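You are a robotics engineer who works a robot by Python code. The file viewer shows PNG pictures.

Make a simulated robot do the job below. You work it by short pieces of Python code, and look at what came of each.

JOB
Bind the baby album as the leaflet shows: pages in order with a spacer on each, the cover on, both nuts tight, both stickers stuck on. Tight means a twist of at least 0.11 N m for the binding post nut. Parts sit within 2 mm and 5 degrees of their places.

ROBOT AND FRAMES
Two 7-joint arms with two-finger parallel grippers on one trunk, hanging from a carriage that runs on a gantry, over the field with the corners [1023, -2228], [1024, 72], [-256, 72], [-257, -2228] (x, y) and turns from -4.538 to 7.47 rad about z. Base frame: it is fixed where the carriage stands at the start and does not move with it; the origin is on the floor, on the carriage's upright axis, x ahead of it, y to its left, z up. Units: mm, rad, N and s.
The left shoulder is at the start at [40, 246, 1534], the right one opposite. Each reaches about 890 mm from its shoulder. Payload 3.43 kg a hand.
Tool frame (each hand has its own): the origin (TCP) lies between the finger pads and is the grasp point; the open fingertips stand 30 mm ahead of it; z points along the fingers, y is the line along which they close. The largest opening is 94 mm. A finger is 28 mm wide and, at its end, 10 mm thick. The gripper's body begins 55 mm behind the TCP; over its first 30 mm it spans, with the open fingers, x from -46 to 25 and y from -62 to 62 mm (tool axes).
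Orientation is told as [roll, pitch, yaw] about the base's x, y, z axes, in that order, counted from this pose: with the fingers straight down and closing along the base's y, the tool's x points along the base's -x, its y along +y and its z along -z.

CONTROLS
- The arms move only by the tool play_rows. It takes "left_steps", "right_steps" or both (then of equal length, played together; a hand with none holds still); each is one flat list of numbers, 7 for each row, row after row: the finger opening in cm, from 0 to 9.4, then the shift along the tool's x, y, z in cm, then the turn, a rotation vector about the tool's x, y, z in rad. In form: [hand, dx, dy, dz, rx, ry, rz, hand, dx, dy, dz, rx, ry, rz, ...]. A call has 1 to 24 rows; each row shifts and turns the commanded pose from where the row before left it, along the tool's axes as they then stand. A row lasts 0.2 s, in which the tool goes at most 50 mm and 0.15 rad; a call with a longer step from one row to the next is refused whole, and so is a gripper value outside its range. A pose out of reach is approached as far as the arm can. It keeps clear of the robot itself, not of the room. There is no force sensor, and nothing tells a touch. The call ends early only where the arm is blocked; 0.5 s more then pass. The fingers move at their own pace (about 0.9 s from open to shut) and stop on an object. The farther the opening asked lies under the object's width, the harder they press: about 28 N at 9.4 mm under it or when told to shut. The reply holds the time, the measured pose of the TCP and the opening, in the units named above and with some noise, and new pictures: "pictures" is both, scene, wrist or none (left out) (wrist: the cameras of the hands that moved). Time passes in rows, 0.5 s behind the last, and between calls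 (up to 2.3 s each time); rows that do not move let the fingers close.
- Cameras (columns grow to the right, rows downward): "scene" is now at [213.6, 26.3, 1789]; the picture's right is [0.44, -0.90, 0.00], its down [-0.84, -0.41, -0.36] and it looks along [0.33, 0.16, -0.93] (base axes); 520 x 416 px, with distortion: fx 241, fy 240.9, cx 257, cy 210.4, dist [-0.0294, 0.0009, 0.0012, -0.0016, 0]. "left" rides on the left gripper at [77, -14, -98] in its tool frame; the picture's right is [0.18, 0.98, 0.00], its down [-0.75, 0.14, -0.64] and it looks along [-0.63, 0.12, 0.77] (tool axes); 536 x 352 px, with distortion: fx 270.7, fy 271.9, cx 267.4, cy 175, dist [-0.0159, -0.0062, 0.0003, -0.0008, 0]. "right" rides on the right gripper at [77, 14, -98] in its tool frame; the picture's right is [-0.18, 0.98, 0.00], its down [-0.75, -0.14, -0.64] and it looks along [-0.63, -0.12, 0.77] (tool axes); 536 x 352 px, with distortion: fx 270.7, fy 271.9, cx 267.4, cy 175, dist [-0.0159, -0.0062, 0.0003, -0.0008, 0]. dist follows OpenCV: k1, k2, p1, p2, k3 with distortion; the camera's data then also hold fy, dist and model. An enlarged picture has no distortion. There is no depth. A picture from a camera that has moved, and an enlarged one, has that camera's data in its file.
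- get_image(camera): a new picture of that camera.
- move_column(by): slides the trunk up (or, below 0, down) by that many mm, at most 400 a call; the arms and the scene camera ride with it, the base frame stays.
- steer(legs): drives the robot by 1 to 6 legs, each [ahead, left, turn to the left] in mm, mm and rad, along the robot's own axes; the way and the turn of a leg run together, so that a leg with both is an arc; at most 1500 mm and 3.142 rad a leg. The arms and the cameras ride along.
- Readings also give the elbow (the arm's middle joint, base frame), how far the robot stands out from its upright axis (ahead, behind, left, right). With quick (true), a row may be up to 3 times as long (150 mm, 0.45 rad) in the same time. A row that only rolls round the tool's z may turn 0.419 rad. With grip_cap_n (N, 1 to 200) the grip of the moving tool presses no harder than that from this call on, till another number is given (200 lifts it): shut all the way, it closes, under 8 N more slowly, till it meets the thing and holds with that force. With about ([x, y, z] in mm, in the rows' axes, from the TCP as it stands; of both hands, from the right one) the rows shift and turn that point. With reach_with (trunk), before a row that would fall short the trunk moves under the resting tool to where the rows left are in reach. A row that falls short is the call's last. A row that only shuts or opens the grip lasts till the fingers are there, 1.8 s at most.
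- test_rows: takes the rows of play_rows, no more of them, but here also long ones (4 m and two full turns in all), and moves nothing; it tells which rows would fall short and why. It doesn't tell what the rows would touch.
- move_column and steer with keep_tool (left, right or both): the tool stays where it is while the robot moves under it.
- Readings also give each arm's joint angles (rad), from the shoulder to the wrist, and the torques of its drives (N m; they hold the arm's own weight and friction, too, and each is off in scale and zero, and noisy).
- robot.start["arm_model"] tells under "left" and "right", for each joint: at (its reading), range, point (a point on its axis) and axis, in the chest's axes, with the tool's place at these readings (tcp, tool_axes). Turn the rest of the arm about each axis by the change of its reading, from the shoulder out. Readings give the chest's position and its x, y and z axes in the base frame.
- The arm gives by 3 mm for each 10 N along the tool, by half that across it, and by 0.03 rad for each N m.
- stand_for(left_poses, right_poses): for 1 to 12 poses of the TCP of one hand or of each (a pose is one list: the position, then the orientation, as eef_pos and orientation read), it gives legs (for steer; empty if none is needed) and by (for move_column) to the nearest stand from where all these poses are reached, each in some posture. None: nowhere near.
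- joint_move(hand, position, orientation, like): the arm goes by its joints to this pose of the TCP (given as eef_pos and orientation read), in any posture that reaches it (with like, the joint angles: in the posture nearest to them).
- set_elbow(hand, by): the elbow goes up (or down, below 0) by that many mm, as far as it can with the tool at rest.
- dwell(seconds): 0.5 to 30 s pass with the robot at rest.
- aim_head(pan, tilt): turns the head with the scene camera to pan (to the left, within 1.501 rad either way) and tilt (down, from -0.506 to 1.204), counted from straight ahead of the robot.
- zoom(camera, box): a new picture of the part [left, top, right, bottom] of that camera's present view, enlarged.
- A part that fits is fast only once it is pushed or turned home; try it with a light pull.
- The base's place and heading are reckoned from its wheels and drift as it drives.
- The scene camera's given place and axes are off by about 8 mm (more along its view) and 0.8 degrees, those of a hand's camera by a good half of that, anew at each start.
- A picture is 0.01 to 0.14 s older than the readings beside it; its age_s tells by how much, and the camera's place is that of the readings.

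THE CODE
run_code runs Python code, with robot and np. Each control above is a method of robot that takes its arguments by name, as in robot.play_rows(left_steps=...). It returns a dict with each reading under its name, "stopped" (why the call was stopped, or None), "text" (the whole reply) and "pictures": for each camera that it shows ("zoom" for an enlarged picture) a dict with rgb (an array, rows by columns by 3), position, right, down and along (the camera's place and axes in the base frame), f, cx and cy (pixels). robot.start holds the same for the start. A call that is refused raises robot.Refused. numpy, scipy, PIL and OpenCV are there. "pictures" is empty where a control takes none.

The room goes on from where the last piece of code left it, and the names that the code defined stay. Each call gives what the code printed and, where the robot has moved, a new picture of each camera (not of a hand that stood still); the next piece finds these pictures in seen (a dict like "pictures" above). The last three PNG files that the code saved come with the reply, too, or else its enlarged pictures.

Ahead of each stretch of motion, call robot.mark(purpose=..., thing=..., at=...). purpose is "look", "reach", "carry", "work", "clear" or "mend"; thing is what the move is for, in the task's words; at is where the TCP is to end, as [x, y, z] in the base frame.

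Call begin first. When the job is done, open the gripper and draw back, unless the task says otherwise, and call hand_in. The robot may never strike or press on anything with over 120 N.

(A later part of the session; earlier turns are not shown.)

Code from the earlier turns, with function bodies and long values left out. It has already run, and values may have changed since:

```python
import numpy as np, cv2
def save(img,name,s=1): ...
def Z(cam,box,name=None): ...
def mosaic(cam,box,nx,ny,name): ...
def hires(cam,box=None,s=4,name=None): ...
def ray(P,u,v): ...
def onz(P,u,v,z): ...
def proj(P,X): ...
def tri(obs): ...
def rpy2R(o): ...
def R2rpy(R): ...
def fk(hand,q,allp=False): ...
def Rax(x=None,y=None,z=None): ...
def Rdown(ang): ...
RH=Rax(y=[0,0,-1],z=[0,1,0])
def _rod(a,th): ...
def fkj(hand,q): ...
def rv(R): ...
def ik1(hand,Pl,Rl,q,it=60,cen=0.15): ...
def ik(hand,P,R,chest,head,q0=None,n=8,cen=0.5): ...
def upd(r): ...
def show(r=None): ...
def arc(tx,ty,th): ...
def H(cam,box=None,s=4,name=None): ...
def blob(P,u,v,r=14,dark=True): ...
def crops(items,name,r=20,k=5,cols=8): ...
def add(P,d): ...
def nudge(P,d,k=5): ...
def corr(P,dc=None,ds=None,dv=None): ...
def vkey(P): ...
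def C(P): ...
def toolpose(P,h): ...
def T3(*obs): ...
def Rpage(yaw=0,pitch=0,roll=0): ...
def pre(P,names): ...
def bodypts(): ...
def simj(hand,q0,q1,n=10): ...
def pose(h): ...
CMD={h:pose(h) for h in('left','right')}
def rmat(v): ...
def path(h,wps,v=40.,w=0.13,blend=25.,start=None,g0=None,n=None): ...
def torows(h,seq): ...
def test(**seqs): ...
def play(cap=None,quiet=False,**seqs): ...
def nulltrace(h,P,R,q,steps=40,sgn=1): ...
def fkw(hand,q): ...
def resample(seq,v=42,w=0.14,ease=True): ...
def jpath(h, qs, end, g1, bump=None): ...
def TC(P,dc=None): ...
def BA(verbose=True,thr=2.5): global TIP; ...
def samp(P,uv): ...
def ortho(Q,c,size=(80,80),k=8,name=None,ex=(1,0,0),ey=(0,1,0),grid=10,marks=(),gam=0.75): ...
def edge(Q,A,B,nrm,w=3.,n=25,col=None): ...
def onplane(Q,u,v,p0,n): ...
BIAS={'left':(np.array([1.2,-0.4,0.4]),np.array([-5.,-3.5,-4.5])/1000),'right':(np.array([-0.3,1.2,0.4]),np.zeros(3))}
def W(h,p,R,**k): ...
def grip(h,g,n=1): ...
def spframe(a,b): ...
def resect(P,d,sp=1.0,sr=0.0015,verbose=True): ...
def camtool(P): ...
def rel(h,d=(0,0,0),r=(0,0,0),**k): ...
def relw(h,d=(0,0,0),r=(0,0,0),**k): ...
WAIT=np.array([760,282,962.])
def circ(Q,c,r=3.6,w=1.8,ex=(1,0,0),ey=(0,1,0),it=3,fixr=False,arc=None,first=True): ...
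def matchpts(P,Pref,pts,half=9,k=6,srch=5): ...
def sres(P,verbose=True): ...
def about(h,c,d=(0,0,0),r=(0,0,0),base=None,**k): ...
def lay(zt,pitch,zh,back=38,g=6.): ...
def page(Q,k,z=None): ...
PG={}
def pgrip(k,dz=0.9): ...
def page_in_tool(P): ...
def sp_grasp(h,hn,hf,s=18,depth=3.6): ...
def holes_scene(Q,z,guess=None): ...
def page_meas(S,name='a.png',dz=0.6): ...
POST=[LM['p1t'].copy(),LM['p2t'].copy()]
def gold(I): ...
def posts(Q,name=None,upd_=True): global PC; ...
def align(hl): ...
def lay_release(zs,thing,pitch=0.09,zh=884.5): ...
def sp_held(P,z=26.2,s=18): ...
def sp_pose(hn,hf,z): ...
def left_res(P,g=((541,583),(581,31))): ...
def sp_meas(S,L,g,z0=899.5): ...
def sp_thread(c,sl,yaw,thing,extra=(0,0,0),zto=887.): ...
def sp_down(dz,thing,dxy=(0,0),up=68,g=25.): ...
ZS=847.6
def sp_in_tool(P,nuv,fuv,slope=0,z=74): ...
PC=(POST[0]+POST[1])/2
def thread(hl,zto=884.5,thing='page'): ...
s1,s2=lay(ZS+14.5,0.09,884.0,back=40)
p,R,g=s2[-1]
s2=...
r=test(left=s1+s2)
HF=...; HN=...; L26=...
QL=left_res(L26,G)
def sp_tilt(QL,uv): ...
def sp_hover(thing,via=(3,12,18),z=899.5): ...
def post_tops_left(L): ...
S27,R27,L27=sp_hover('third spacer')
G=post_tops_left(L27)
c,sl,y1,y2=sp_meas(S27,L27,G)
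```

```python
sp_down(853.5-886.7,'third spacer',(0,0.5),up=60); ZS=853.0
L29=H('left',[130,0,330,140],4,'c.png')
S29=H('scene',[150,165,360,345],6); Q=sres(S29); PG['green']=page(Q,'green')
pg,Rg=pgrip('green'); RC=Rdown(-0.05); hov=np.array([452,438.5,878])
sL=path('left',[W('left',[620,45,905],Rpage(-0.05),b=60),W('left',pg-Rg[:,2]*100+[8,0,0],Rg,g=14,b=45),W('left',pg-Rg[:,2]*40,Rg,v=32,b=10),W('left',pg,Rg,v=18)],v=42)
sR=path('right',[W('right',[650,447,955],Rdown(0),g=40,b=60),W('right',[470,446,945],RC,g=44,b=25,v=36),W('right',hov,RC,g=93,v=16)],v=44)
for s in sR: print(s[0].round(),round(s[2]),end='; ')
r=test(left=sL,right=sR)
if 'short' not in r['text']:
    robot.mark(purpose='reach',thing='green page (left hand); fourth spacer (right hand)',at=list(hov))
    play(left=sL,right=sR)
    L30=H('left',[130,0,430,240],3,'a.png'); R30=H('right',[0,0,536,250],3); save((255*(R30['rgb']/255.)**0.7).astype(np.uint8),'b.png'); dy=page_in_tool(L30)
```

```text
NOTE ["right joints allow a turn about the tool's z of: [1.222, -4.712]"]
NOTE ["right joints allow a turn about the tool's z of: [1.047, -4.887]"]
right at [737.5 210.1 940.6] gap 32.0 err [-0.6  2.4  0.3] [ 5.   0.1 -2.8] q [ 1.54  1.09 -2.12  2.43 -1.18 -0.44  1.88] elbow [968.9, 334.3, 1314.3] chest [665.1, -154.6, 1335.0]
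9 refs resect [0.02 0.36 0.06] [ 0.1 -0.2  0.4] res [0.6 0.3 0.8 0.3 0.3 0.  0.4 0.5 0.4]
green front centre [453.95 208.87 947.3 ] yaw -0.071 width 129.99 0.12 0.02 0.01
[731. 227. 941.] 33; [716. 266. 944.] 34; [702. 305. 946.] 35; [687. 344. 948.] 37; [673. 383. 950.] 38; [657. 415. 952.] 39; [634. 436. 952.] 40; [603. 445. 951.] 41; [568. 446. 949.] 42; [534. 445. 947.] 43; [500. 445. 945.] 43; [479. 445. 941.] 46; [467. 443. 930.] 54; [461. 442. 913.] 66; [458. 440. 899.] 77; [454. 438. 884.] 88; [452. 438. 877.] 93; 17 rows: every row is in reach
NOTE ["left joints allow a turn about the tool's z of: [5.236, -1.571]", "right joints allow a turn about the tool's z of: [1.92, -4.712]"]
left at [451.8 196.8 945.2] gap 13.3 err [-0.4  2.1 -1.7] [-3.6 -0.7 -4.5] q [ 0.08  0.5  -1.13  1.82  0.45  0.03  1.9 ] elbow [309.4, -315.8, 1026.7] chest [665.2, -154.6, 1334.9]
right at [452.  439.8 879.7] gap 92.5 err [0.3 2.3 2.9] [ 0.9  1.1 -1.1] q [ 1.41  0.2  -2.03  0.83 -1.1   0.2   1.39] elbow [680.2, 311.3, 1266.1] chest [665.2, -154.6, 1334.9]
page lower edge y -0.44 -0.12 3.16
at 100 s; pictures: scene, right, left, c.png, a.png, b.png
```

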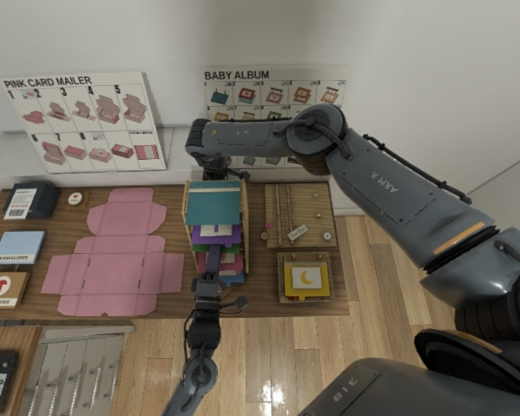

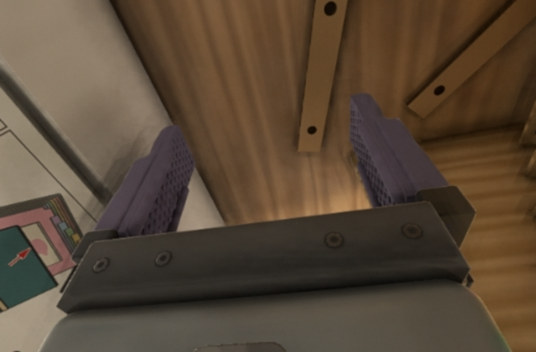

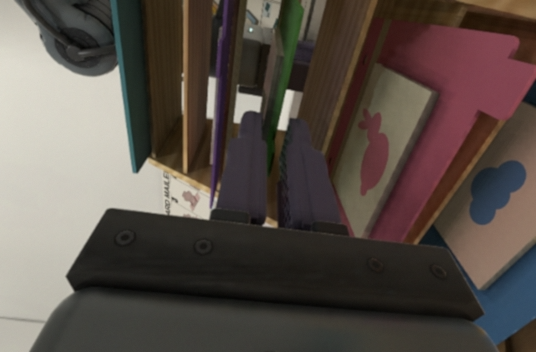

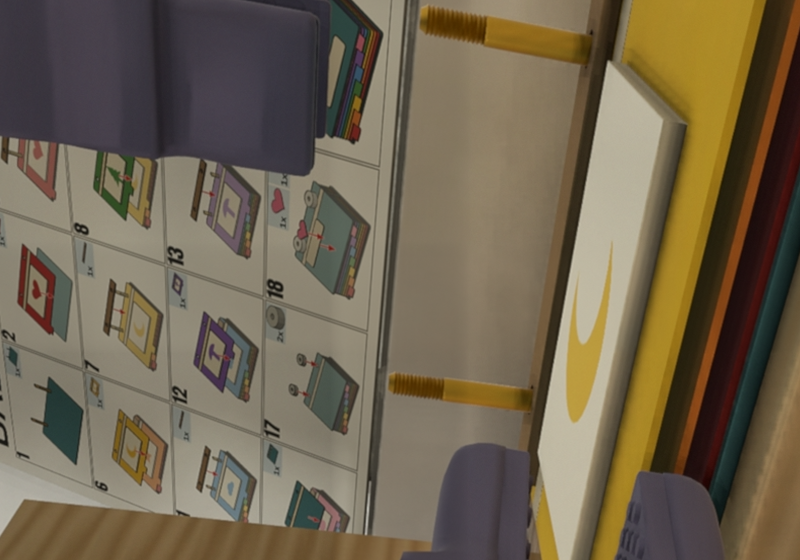

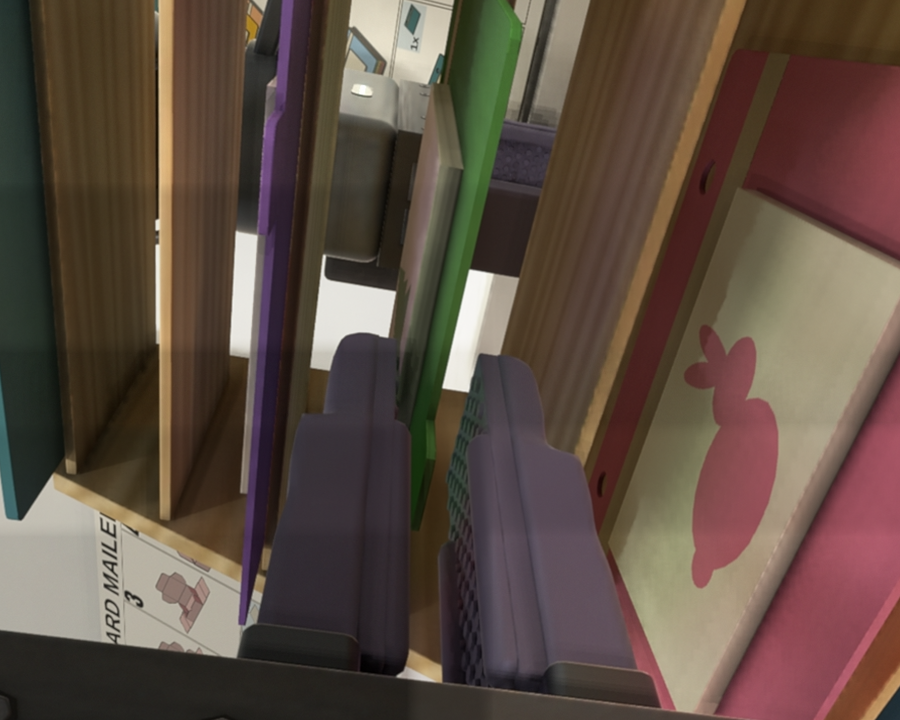

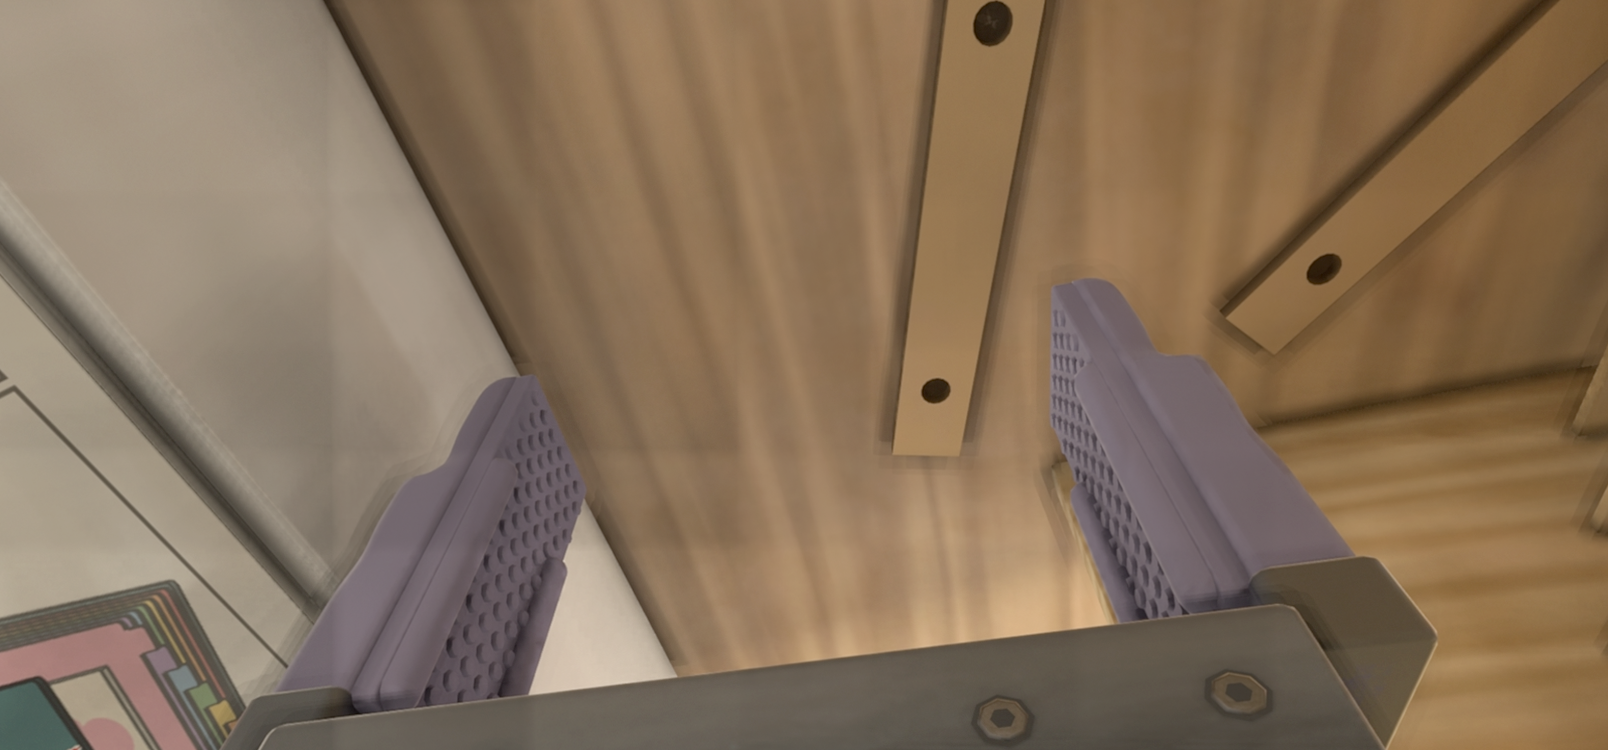

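```python
hn,hf=sp_in_tool(R30,(993,23),(935,390),0,75); print(hn,hf)
QR=resect(R30,{'spC_r':(993,23,26),'spC_l':(935,390,20)}); p,R=camtool(R30); print(p,p-CMD['right'][0])
h7=circ(QR,onz(QR,1323,268,803.6))[0]; e7=[onz(QR,u,v,803.6) for u,v in((1226,317),(1273,353),(1555,0),(1607,62))]; print(h7,e7)
print('shelf rear ends on left wall',[onplane(QR,u,v,[385.5,0,0],[1,0,0.]).round() for u,v in((1575,430),(1592,527))])
T=TC(L30)
for u,v in((517,60),(480,205),(440,385)): print('green lower edge',onplane(T,u,v,[0,0,12],[0,0,1.]).round(2))
S30=H('scene',[175,110,275,200],8,'a.png')
L30b=H('left',[0,0,180,120],6,'b.png')
```

```text
hole r 3.68 0.0 hole r 3.65 0.01 [46.24  46.039 75.833] [-31.943  29.085  75.66 ]
resect [0.87 0.03 0.2 ] [ 0.  -0.1  0.4] res [0.5 0.5]
[452.24  440.383 879.223] [0.54  2.883 2.423]
[430.452 322.507 803.6  ] [array([423.216, 342.985, 803.6  ]), array([410.591, 330.874, 803.6  ]), array([475.928, 289.414, 803.6  ]), array([462.228, 275.969, 803.6  ])]
shelf rear ends on left wall [array([386., 269., 822.]), array([386., 285., 853.])]
green lower edge [62.53 -0.3  12.  ]
green lower edge [44.56 -0.76 12.  ]
green lower edge [15.96 -0.55 12.  ]
at 100 s; pictures: a.png, b.png
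```

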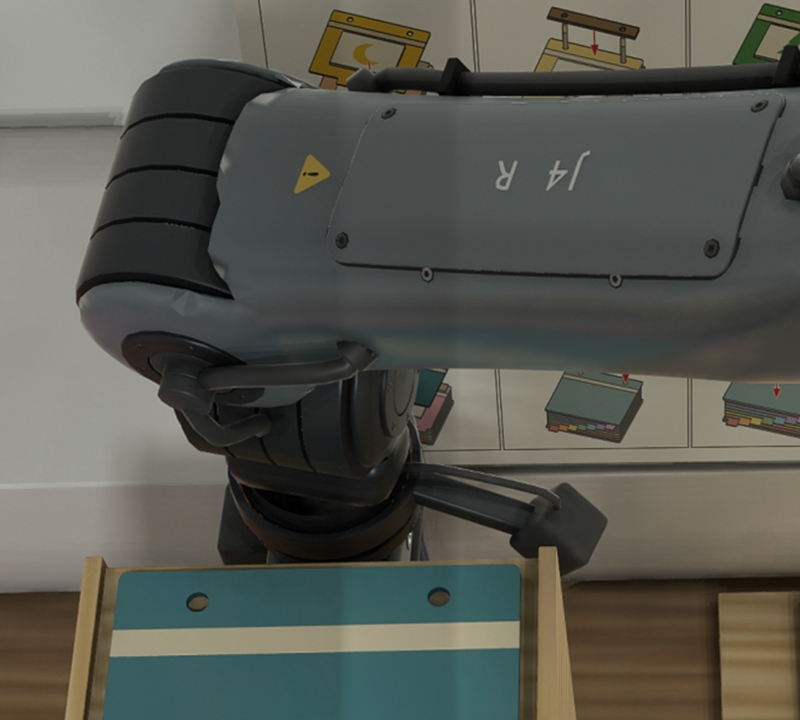

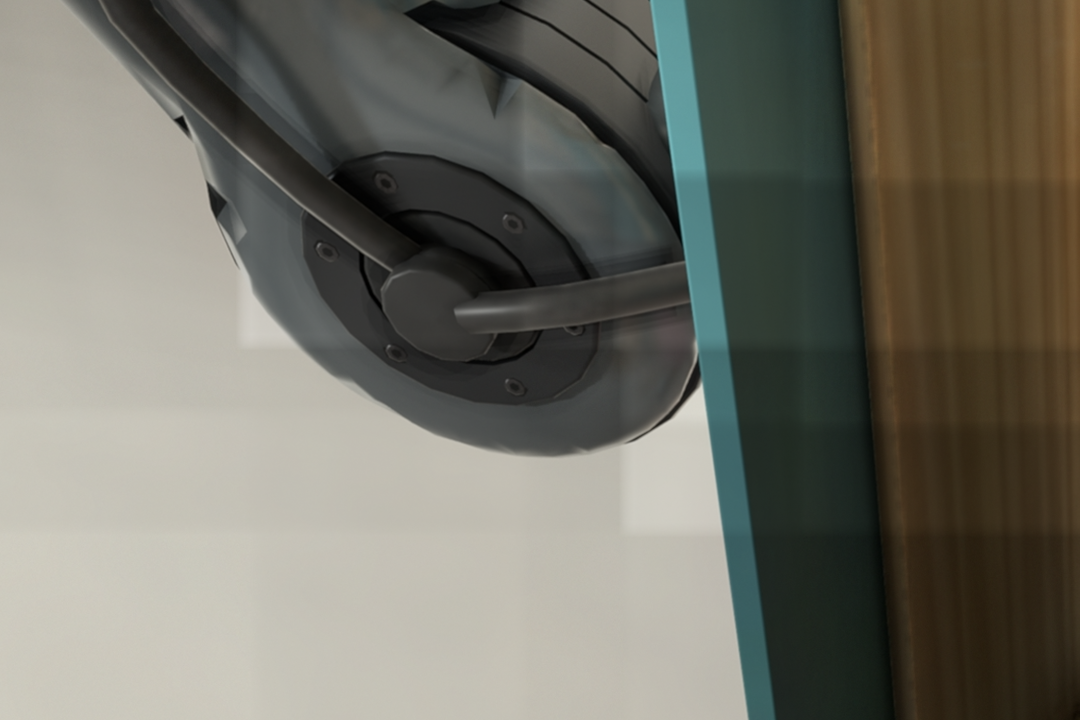

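```python
sR=path('right',[rel('right',[0,4.3,20],g=94,v=12,b=8),rel('right',[0,4.3,49.2],v=13)])
robot.mark(purpose='reach',thing='green page (left hand); fourth spacer (right hand)',at=list(sR[-1][0]))
b=relw('left',[0.8,-0.3,1.9])
play(right=sR,left=[(b['p'],b['R'],14.)]*(len(sR)-1)+[(b['p'],b['R'],0.)])
R31=H('right',[200,0,480,250],4); save((255*(R31['rgb']/255.)**0.7).astype(np.uint8),'b.png')
```

```text
NOTE ["left joints allow a turn about the tool's z of: [5.236, -1.571]", "right joints allow a turn about the tool's z of: [6.283, -4.712]"]
right at [451.2 436.3 830. ] gap 92.6 err [-0.4  3.2  2.4] [ 3.   3.  -1.1] q [ 1.3   0.11 -2.07  0.64 -1.03  0.23  1.34] elbow [662.1, 288.4, 1232.4] chest [665.1, -154.6, 1334.9]
left at [452.3 196.1 948.6] gap 0.9 err [-0.7  1.7 -0.2] [-4.6  0.3 -4.5] q [ 0.08  0.5  -1.13  1.83  0.45  0.02  1.89] elbow [309.3, -316.8, 1024.4] chest [665.1, -154.6, 1334.9]
at 101 s; pictures: scene, right, left, b.png
```

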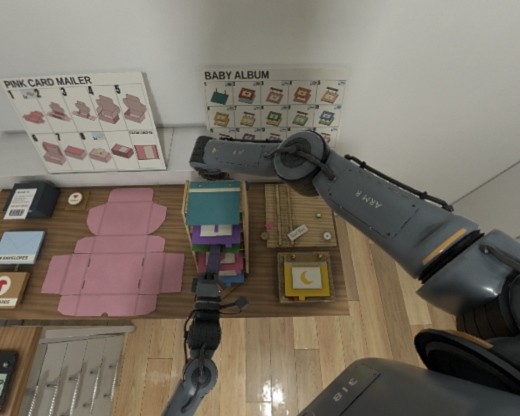

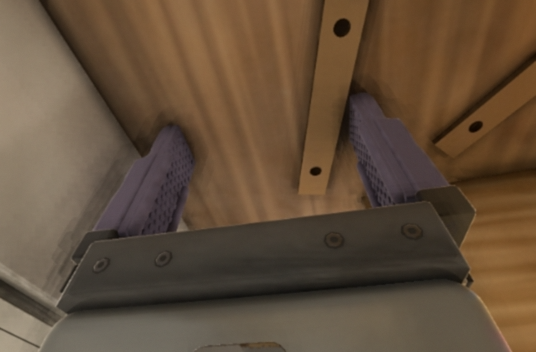

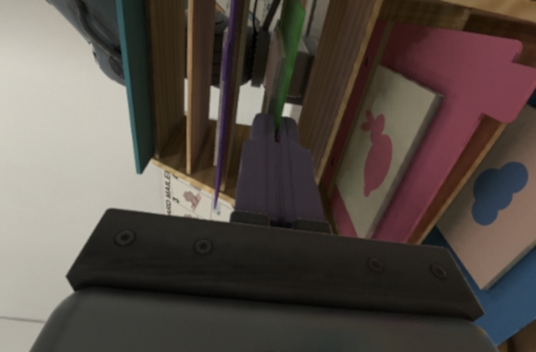

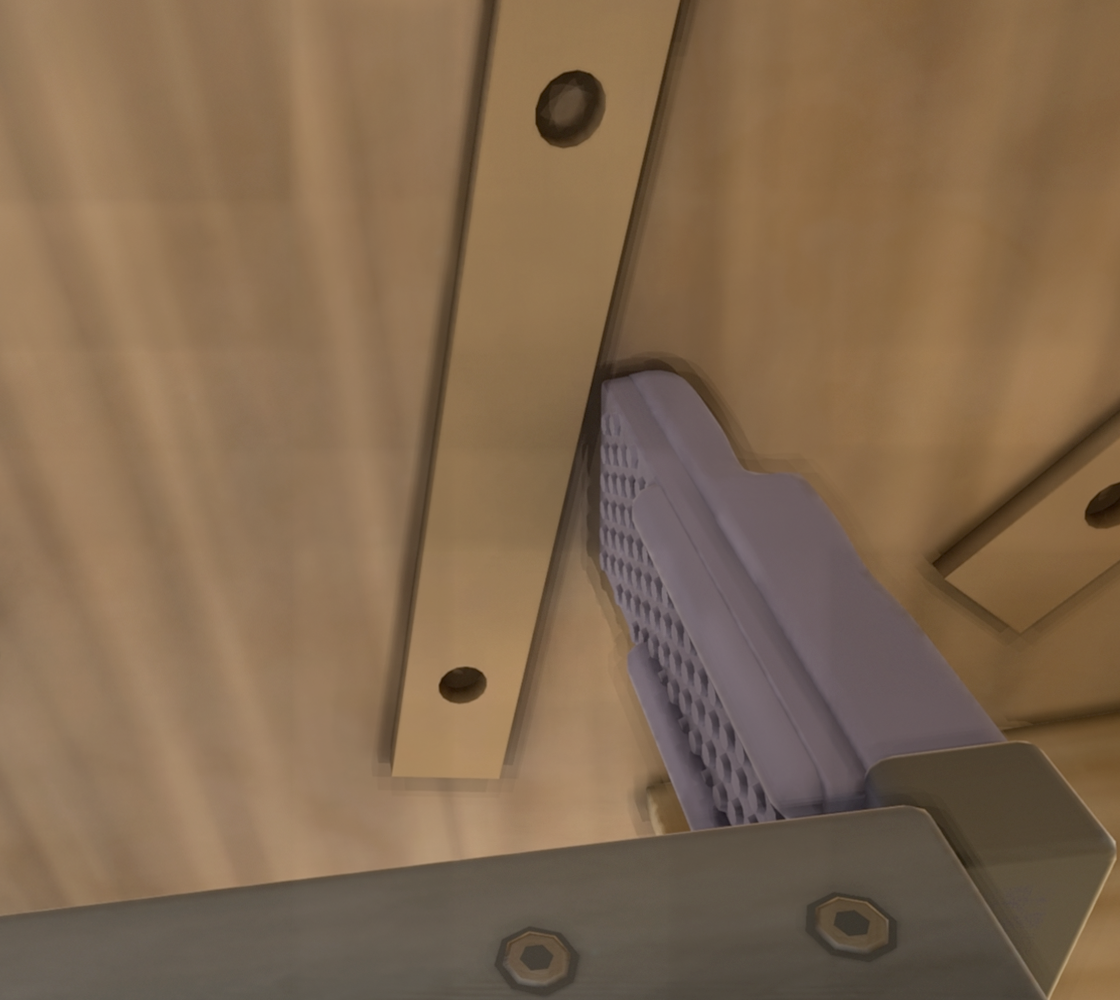

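```python
hn,hf=sp_in_tool(R31,(570,108),(463,685),0,26.5); print(hn,hf)
dz=float(np.clip(hn[2]-26.5,-1,1.5)); a=rel('right',[0,0,dz])
robot.mark(purpose='reach',thing='fourth spacer',at=list(a['p']))
play(right=[(a['p'],a['R'],float(g)) for g in [86,76,66,56,46,36,26,16,0]])
R32=H('right',[180,0,400,240],4); save((255*(R32['rgb']/255.)**0.7).astype(np.uint8),'b.png')
```

```text
hole r 3.72 0.0 hole r 3.71 0.01 [47.321 42.401 26.281] [-30.868  25.476  26.298]
NOTE ["right joints allow a turn about the tool's z of: [6.283, -4.712]"]
right at [451.2 436.3 830.1] gap 16.8 err [-0.4  3.2  2.3] [ 3.   3.  -1.1] q [ 1.3   0.11 -2.07  0.64 -1.03  0.23  1.34] elbow [662.1, 288.4, 1232.4] chest [665.1, -154.6, 1334.9]
at 105 s; pictures: scene, right, b.png
```

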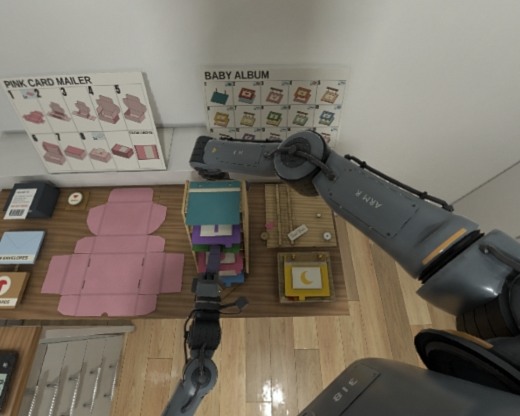

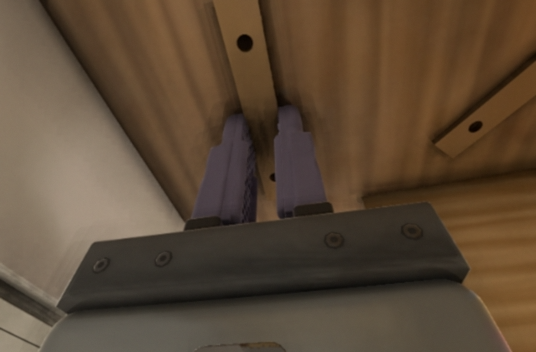

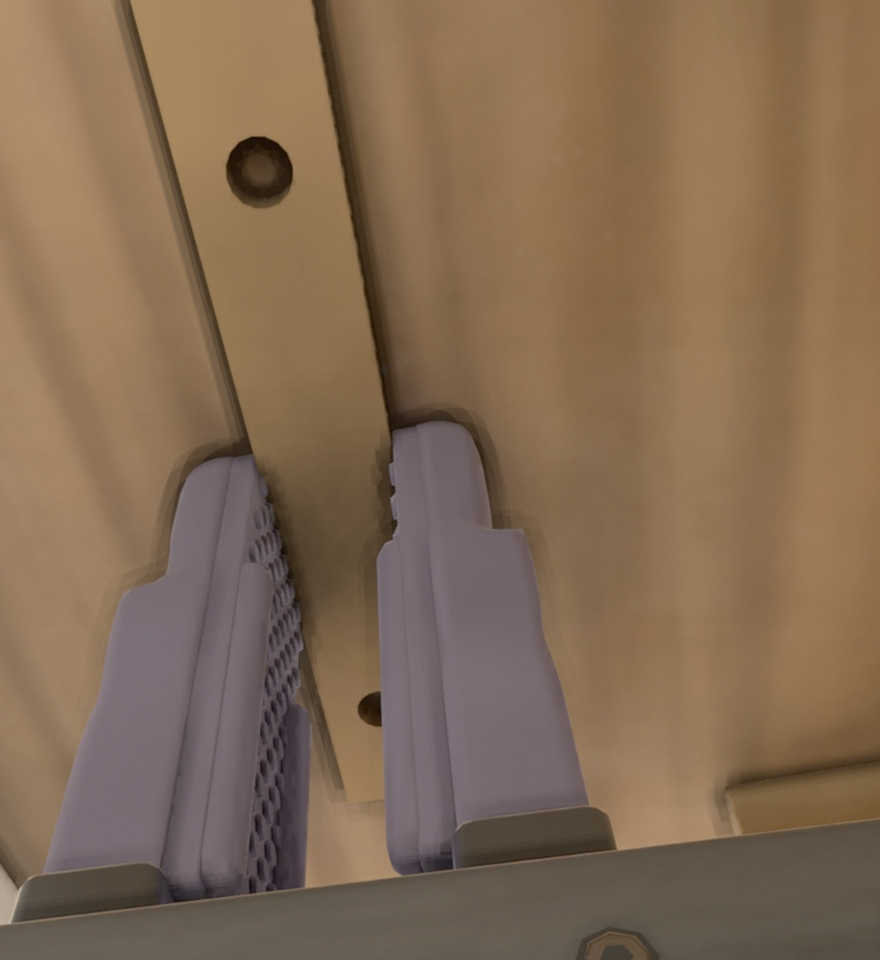

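```python
BIAS['left']=(np.array([0.6,1.2,0.5]),np.array([-1,-2,-3])/1000)
BIAS['right']=(np.array([0.2,1.4,1.2]),np.array([2.5,3,-1.5])/1000)
HOVL=[PC[0],PC[1]-122.8,897.5]
sL=path('left',[relw('left',[0,-8,2.5],v=10,b=4),relw('left',[0,-130,3.5],v=32,b=20),W('left',[612,58,940],RH,b=35),W('left',[708,78,915],RH,b=15),W('left',HOVL,RH,v=16)],v=42)
sR=path('right',[relw('right',[0,9,90],v=24,b=35),W('right',[650,447,950],Rdown(0),b=60),W('right',WAIT,Rdown(0))],v=40,w=0.12)
r=test(left=sL,right=sR)
if 'short' not in r['text']:
    robot.mark(purpose='carry',thing='green page',at=HOVL)
    play(left=sL,right=sR)
    S33=H('scene',[240,180,355,320],8,'b.png'); hl=page_meas(S33,dz=0.0); print(align(hl),POST)
```

```text
15 rows: every row is in reach
NOTE ["left joints allow a turn about the tool's z of: [4.887, -1.92]", "right joints allow a turn about the tool's z of: [1.396, -4.538]"]
left at [713.   86.7 896.6] gap 0.9 err [-0.3  1.1 -0.4] [-2.8 -9.  -3.6] q [-0.34  0.09 -1.38  1.5   0.77  0.37  1.49] elbow [503.5, -352.7, 1012.3] chest [664.4, -155.7, 1336.2]
right at [760.1 279.  960.7] gap 16.8 err [ 0.3 -1.6 -0.1] [ 2.5  3.  -0.9] q [ 1.62  1.28 -2.07  2.31 -1.22 -0.29  1.6 ] elbow [1026.5, 308.8, 1326.7] chest [664.4, -155.7, 1336.2]
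10 refs resect [-0.   0.5 -0.2] [ 0.1 -0.1  0.2] res [0.5 0.3 0.6 0.7 0.6 0.3 0.4 0.4 0.4 0.1]
[(array([674.47 , 210.058, 896.6  ]), 3.77, 0.04), (array([754.548, 210.267, 896.6  ]), 3.77, 0.05)] pitch 80.08 z by pitch 897.3
(array([714.509, 210.162, 896.6  ]), array([-0.583, -0.604,  0.   ]), np.float64(-0.00421294797254581)) [array([673.926, 209.623, 889.8  ]), array([753.926, 209.494, 889.8  ])]
at 109 s; pictures: scene, right, left, b.png, a.png
```

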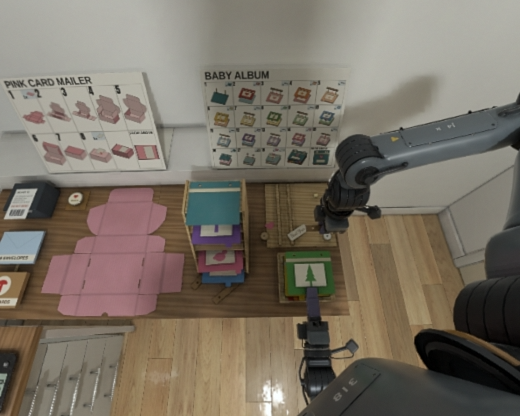

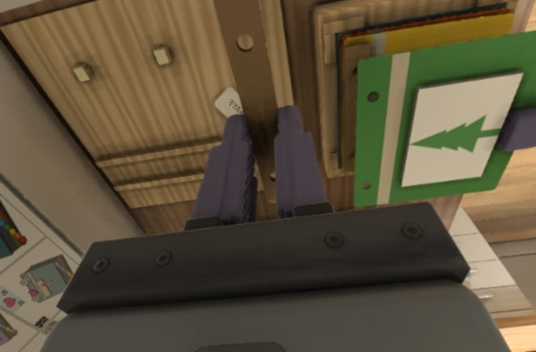

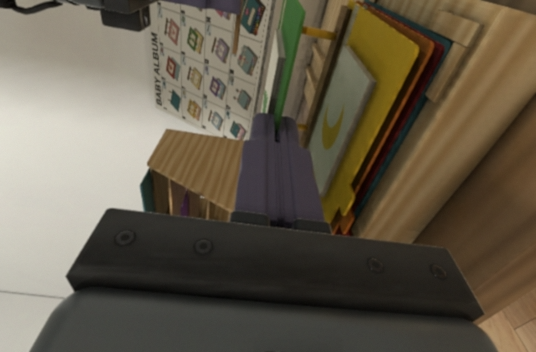

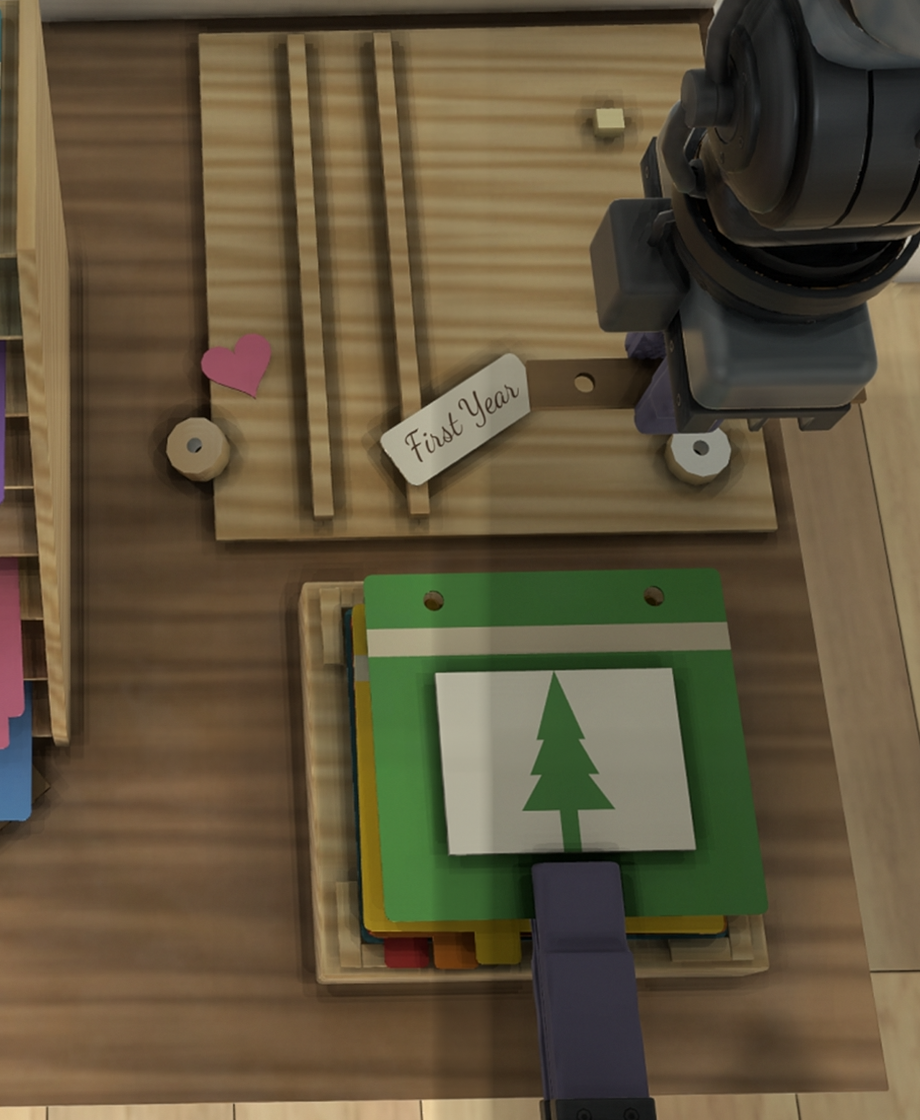

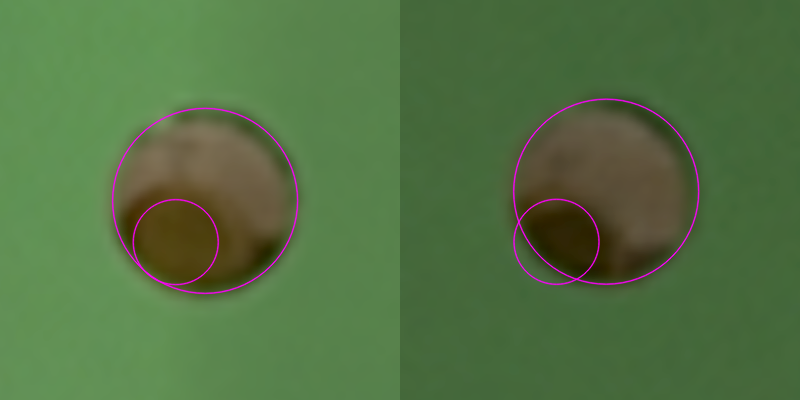

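```python
POST[:]=[np.array([674.1,209.8,889.8]),np.array([754.1,209.5,889.8])]; PC=(POST[0]+POST[1])/2
hl=[x[0] for x in holes_scene(C(S33),897.0)]
R34=thread(hl,thing='green page')
```

```text
fix [-0.328 -0.416  0.   ] -0.006395625055844942
NOTE ["left joints allow a turn about the tool's z of: [4.887, -1.92]"]
left at [712.3  85.2 885.5] gap 0.9 err [0.1 0.  1. ] [-2.8 -9.   0.8] q [-0.34  0.08 -1.37  1.46  0.76  0.4   1.52] elbow [507.5, -350.6, 1012.9] chest [664.6, -155.7, 1336.2]
at 110 s; pictures: scene, left, b.png
```

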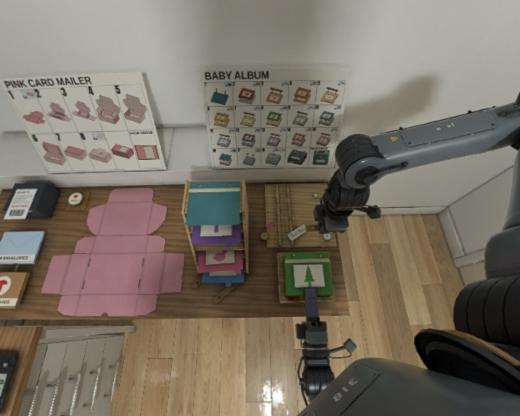

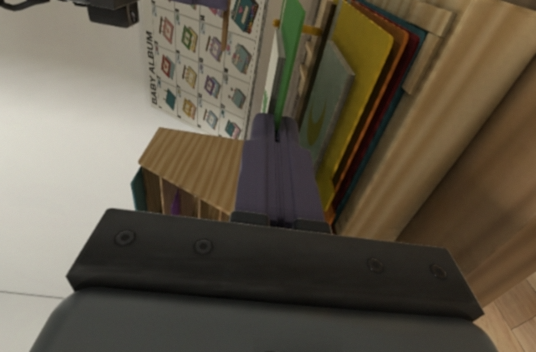

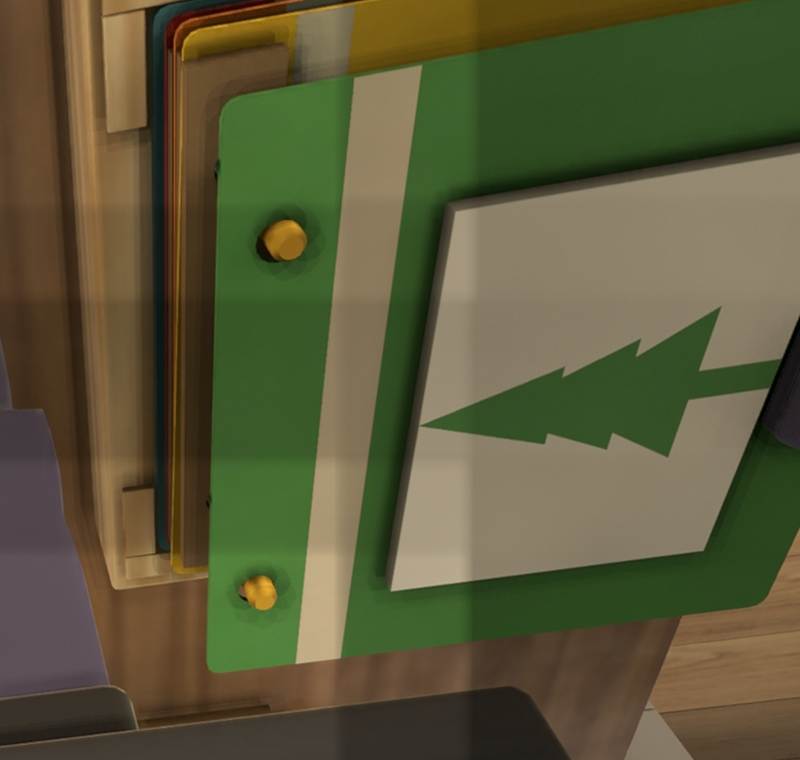

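```python
def lay_release(zs,thing,pitch=0.09,zh=885,back=41):
    s1,s2=lay(zs+14,pitch,zh,back=back); r=test(left=s1+s2)
    if 'short' in r['text']: return False
    robot.mark(purpose='carry',thing=thing,at=list(s1[-1][0])); play(left=s1,quiet=True)
    robot.mark(purpose='clear',thing=thing,at=list(s2[-1][0])); play(left=s2); return True
def sp_held(P,z=26.2,s=18):
    T=TC(P); c,r,e=circ(T,[40.5-s,0.2,z],r=3.7,w=1.6); x0=max(c[0]-25,17); x1=min(c[0]+17,56)
    a=edge(T,[x0,-8.8,z],[x1,-8.8,z],[0,1,0],w=1.5); b=edge(T,[x0,9.2,z],[x1,9.2,z],[0,1,0],w=1.5)
    yaw=((a[1]-a[0])[1]+(b[1]-b[0])[1])/2/(x1-x0); print('held hole',c,r,e,'yaw',round(yaw,4),'width',round((b[0]+b[1]-a[0]-a[1])[1]/2,2)); return c,c-80*np.array([1,yaw,0])
if lay_release(ZS,'green page'):
    S35=H('scene',[240,180,355,320],8); Q=sres(S35); posts(Q)
    R35=H('right',[200,0,400,240],5); HN,HF=sp_held(R35,26.4,-6.5)
    S36,R36,L36=sp_hover('fourth spacer')
    G=post_tops_left(L36); print(G)
```

```text
12 rows: every row is in reach
NOTE ["left joints allow a turn about the tool's z of: [4.887, -1.92]"]
NOTE ["left joints allow a turn about the tool's z of: [4.712, -2.094]"]
left at [712.9  44.7 874.2] gap 6.7 err [ 0.8 -0.1  1.9] [ 0.2 -2.7 -0. ] q [-0.41  0.15 -1.38  1.53  0.77  0.36  1.48] elbow [503.4, -383.5, 1021.3] chest [664.5, -155.7, 1336.2]
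10 refs resect [-0.09  0.43 -0.06] [ 0.2 -0.   0.2] res [0.7 0.3 0.6 0.8 0.6 0.4 0.4 0.4 0.3 0.4]
posts [673.68 210.03 889.8 ] [753.33 210.1  889.8 ] 79.65
held hole [48.895 -0.143 26.4  ] 3.74 0.04 yaw -0.0048 width 18.05
NOTE ["right joints allow a turn about the tool's z of: [1.047, -4.887]"]
right at [703.4 209.8 924.9] gap 16.8 err [-1.   1.1  0.2] [ 0.5  2.  -6.1] q [ 1.5   0.96 -2.1   2.34 -1.15 -0.43  1.93] elbow [926.4, 350.3, 1301.5] chest [665.9, -154.1, 1334.2]
[(np.float64(614.4283588224507), np.float64(580.0090470143474)), (np.float64(671.6843382328182), np.float64(39.65053106204357))]
at 114 s; pictures: scene, right, left, a.png, b.png, c.png
```

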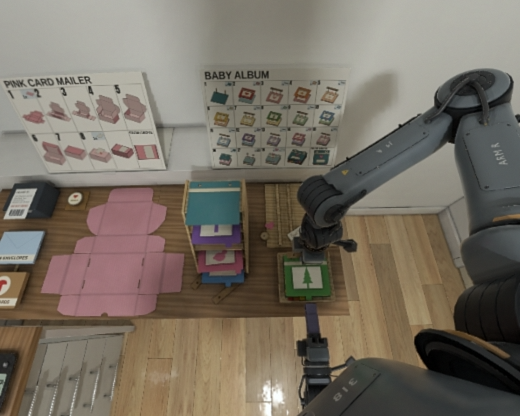

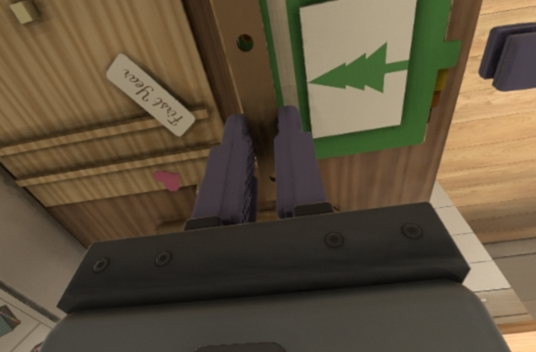

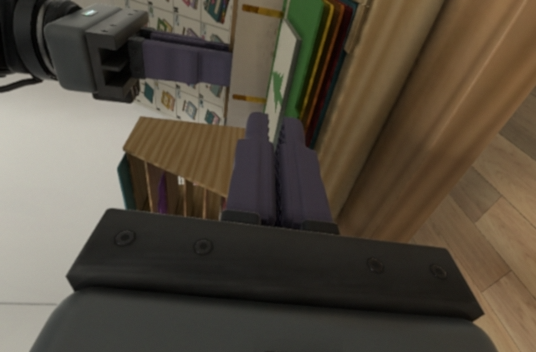

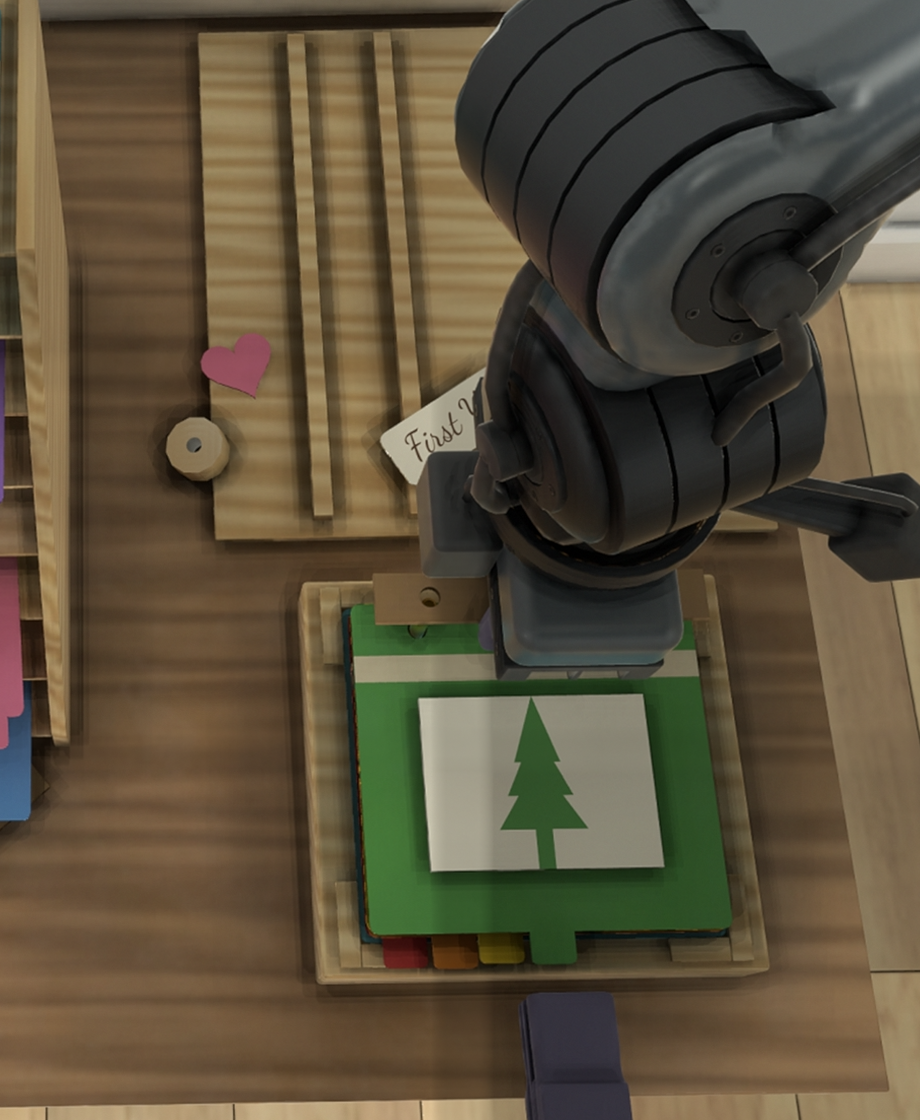

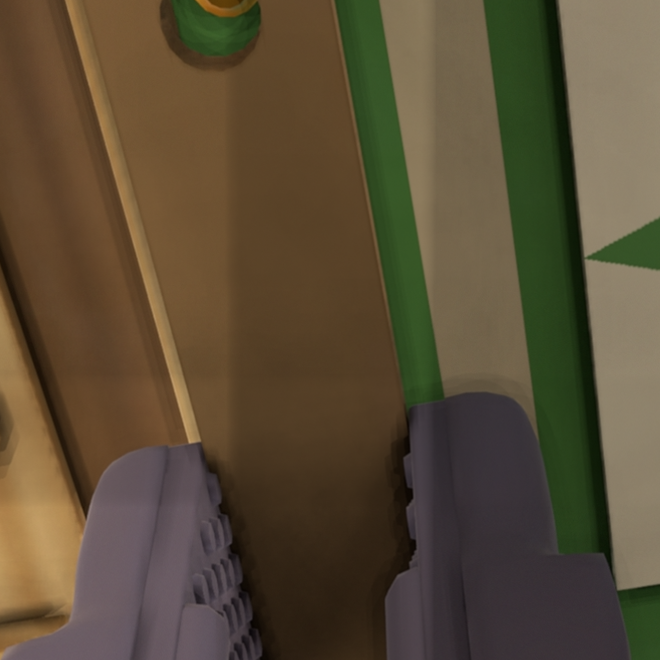

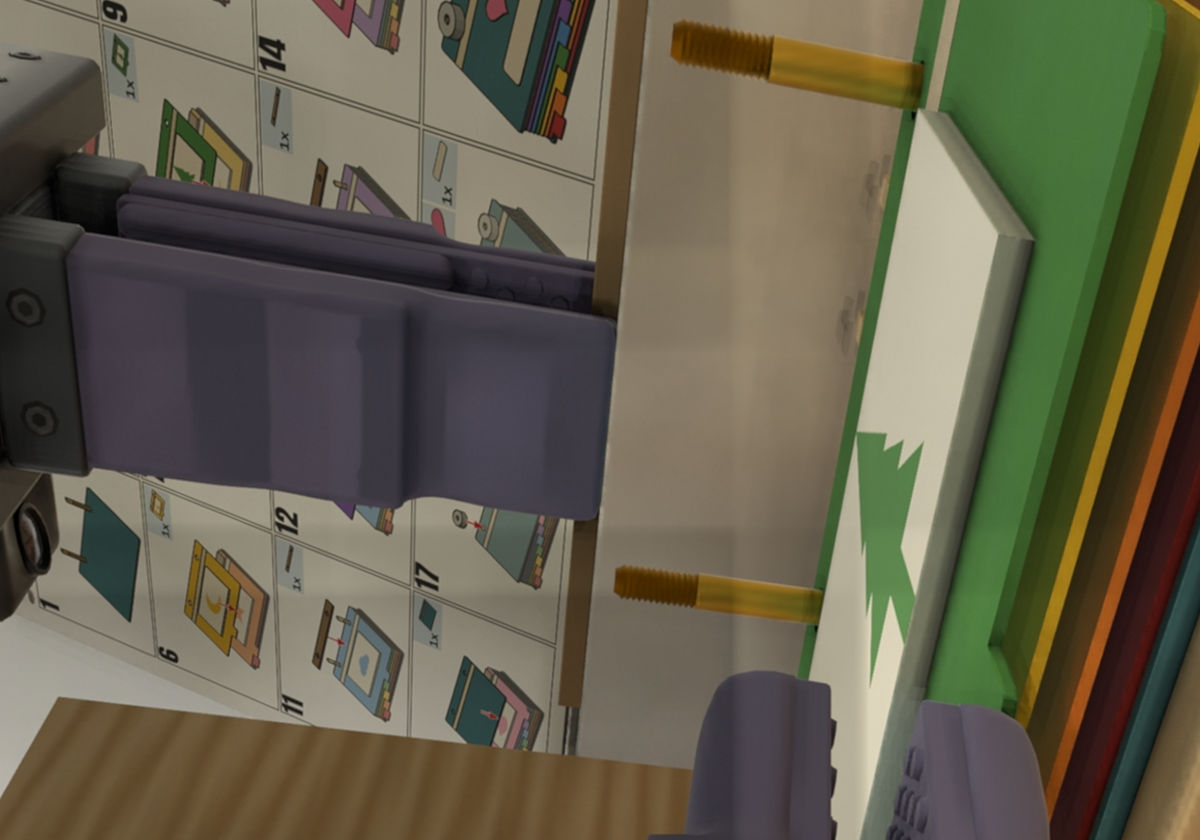

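```python
Q=sres(S36); QL=left_res(L36,G)
a=edge(QL,[658,PC[1]-9,898.5],[682,PC[1]-9,898.5],[0,0,1],w=2.3,n=30); b=edge(QL,[725,PC[1]-9,898.5],[755,PC[1]-9,898.5],[0,0,1],w=2.3,n=30); print(a,b)
za,zb=(a[0][2]+a[1][2])/2,(b[0][2]+b[1][2])/2; sl=(zb-za)/70
c=holes_scene(Q,za,[POST[0]])[0]; print(c,sl); c=c[0]
e1=edge(Q,c+[-16,9,0],c+[4,9,0],[0,1,0],w=1.5); e2=edge(Q,c+[91,9,0],c+[98,9,0],[0,1,0],w=1.5); print(e1,e2,(e2[0]+e2[1]-e1[0]-e1[1])[1]/2/100.5)
R36=H('right',[215,15,275,75],10); T=TC(R36); zt=HN[2]+(zb-889.8); print(HN,zt,circ(T,[HN[0]+.5,1.2,zt],r=2.7,w=0.9,arc=(2.0,4.0),fixr=True)); ortho(T,[HN[0],0,zt],(14,14),40,'a.png',grid=2)
print('page top',onplane(QL,820,605,POST[0],[0,1.,0]),onplane(QL,920,87,POST[1],[0,1.,0]))
```

```text
7 refs resect [-0.03  0.48 -0.2 ] [0.3 0.  0.1] res [0.6 0.7 0.4 0.3 0.2 0.3 0.3]
resect [-0.92  0.09 -1.36] [-0.5 -0.4  0.4] res [0.4 0.3]
(array([658.   , 201.064, 897.565]), array([682.   , 201.064, 897.578]), 0.03) (array([725.   , 201.064, 897.607]), array([755.   , 201.064, 897.595]), 0.0)
(array([672.524, 205.953, 897.572]), 4.65, 0.19) 0.0004211653052591048
(array([656.524, 214.408, 897.572]), array([676.524, 214.064, 897.572]), 0.34) (array([763.524, 214.367, 897.572]), array([770.524, 214.265, 897.572]), 0.56) 0.0007960853273165802
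[48.895 -0.143 26.4  ] 34.20099945645895 (array([49.514,  0.74 , 34.201]), 2.7, 0.04)
page top [673.974 210.029 854.287] [753.69  210.098 854.08 ]
at 114 s; pictures: a.png
```

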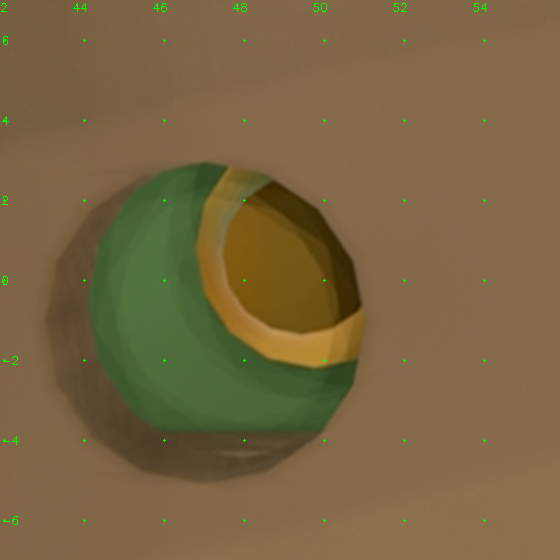

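```python
c=circ(Q,onz(Q,430,597,za),r=3.7,w=1.2); print(c); c=c[0]
e1=edge(Q,c+[-16,9,0],c+[4,9,0],[0,1,0],w=1.5); e2=edge(Q,c+[91,9,0],c+[98,9,0],[0,1,0],w=1.5); yaw=(e2[0]+e2[1]-e1[0]-e1[1])[1]/2/100.5; print(e1,e2,yaw)
print(align([c,c+80*np.array([1,yaw,sl])]),POST)
```

```text
(array([673.115, 210.968, 897.572]), 3.74, 0.05)
(array([657.115, 220.058, 897.572]), array([677.115, 219.648, 897.572]), 0.03) (array([764.115, 219.413, 897.572]), array([771.115, 219.5  , 897.572]), 0.04) -0.0039403220793373
(array([713.115, 210.81 , 897.588]), array([ 0.388, -0.746,  0.   ]), np.float64(0.004800228162778992)) [array([673.503, 210.029, 889.8  ]), array([753.503, 210.098, 889.8  ])]
at 114 s; pictures: none, as the robot has not moved
```

```python
R37,L37=sp_thread(c,sl,-0.002,'fourth spacer',(0.05,0.15,0))
R37=H('right',[215,15,275,75],6,'b.png')
```

```text
fix [ 0.438 -0.674  0.   ] [0.    0.    0.003]
NOTE ["right joints allow a turn about the tool's z of: [1.047, -4.887]"]
right at [704.3 208.3 914.1] gap 16.8 err [-0.6  0.2 -0. ] [ 2.5  3.6 -0.8] q [ 1.47  0.95 -2.11  2.32 -1.13 -0.45  1.9 ] elbow [928.0, 347.7, 1294.5] chest [665.9, -154.1, 1334.2]
at 116 s; pictures: scene, right, c.png, b.png
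```

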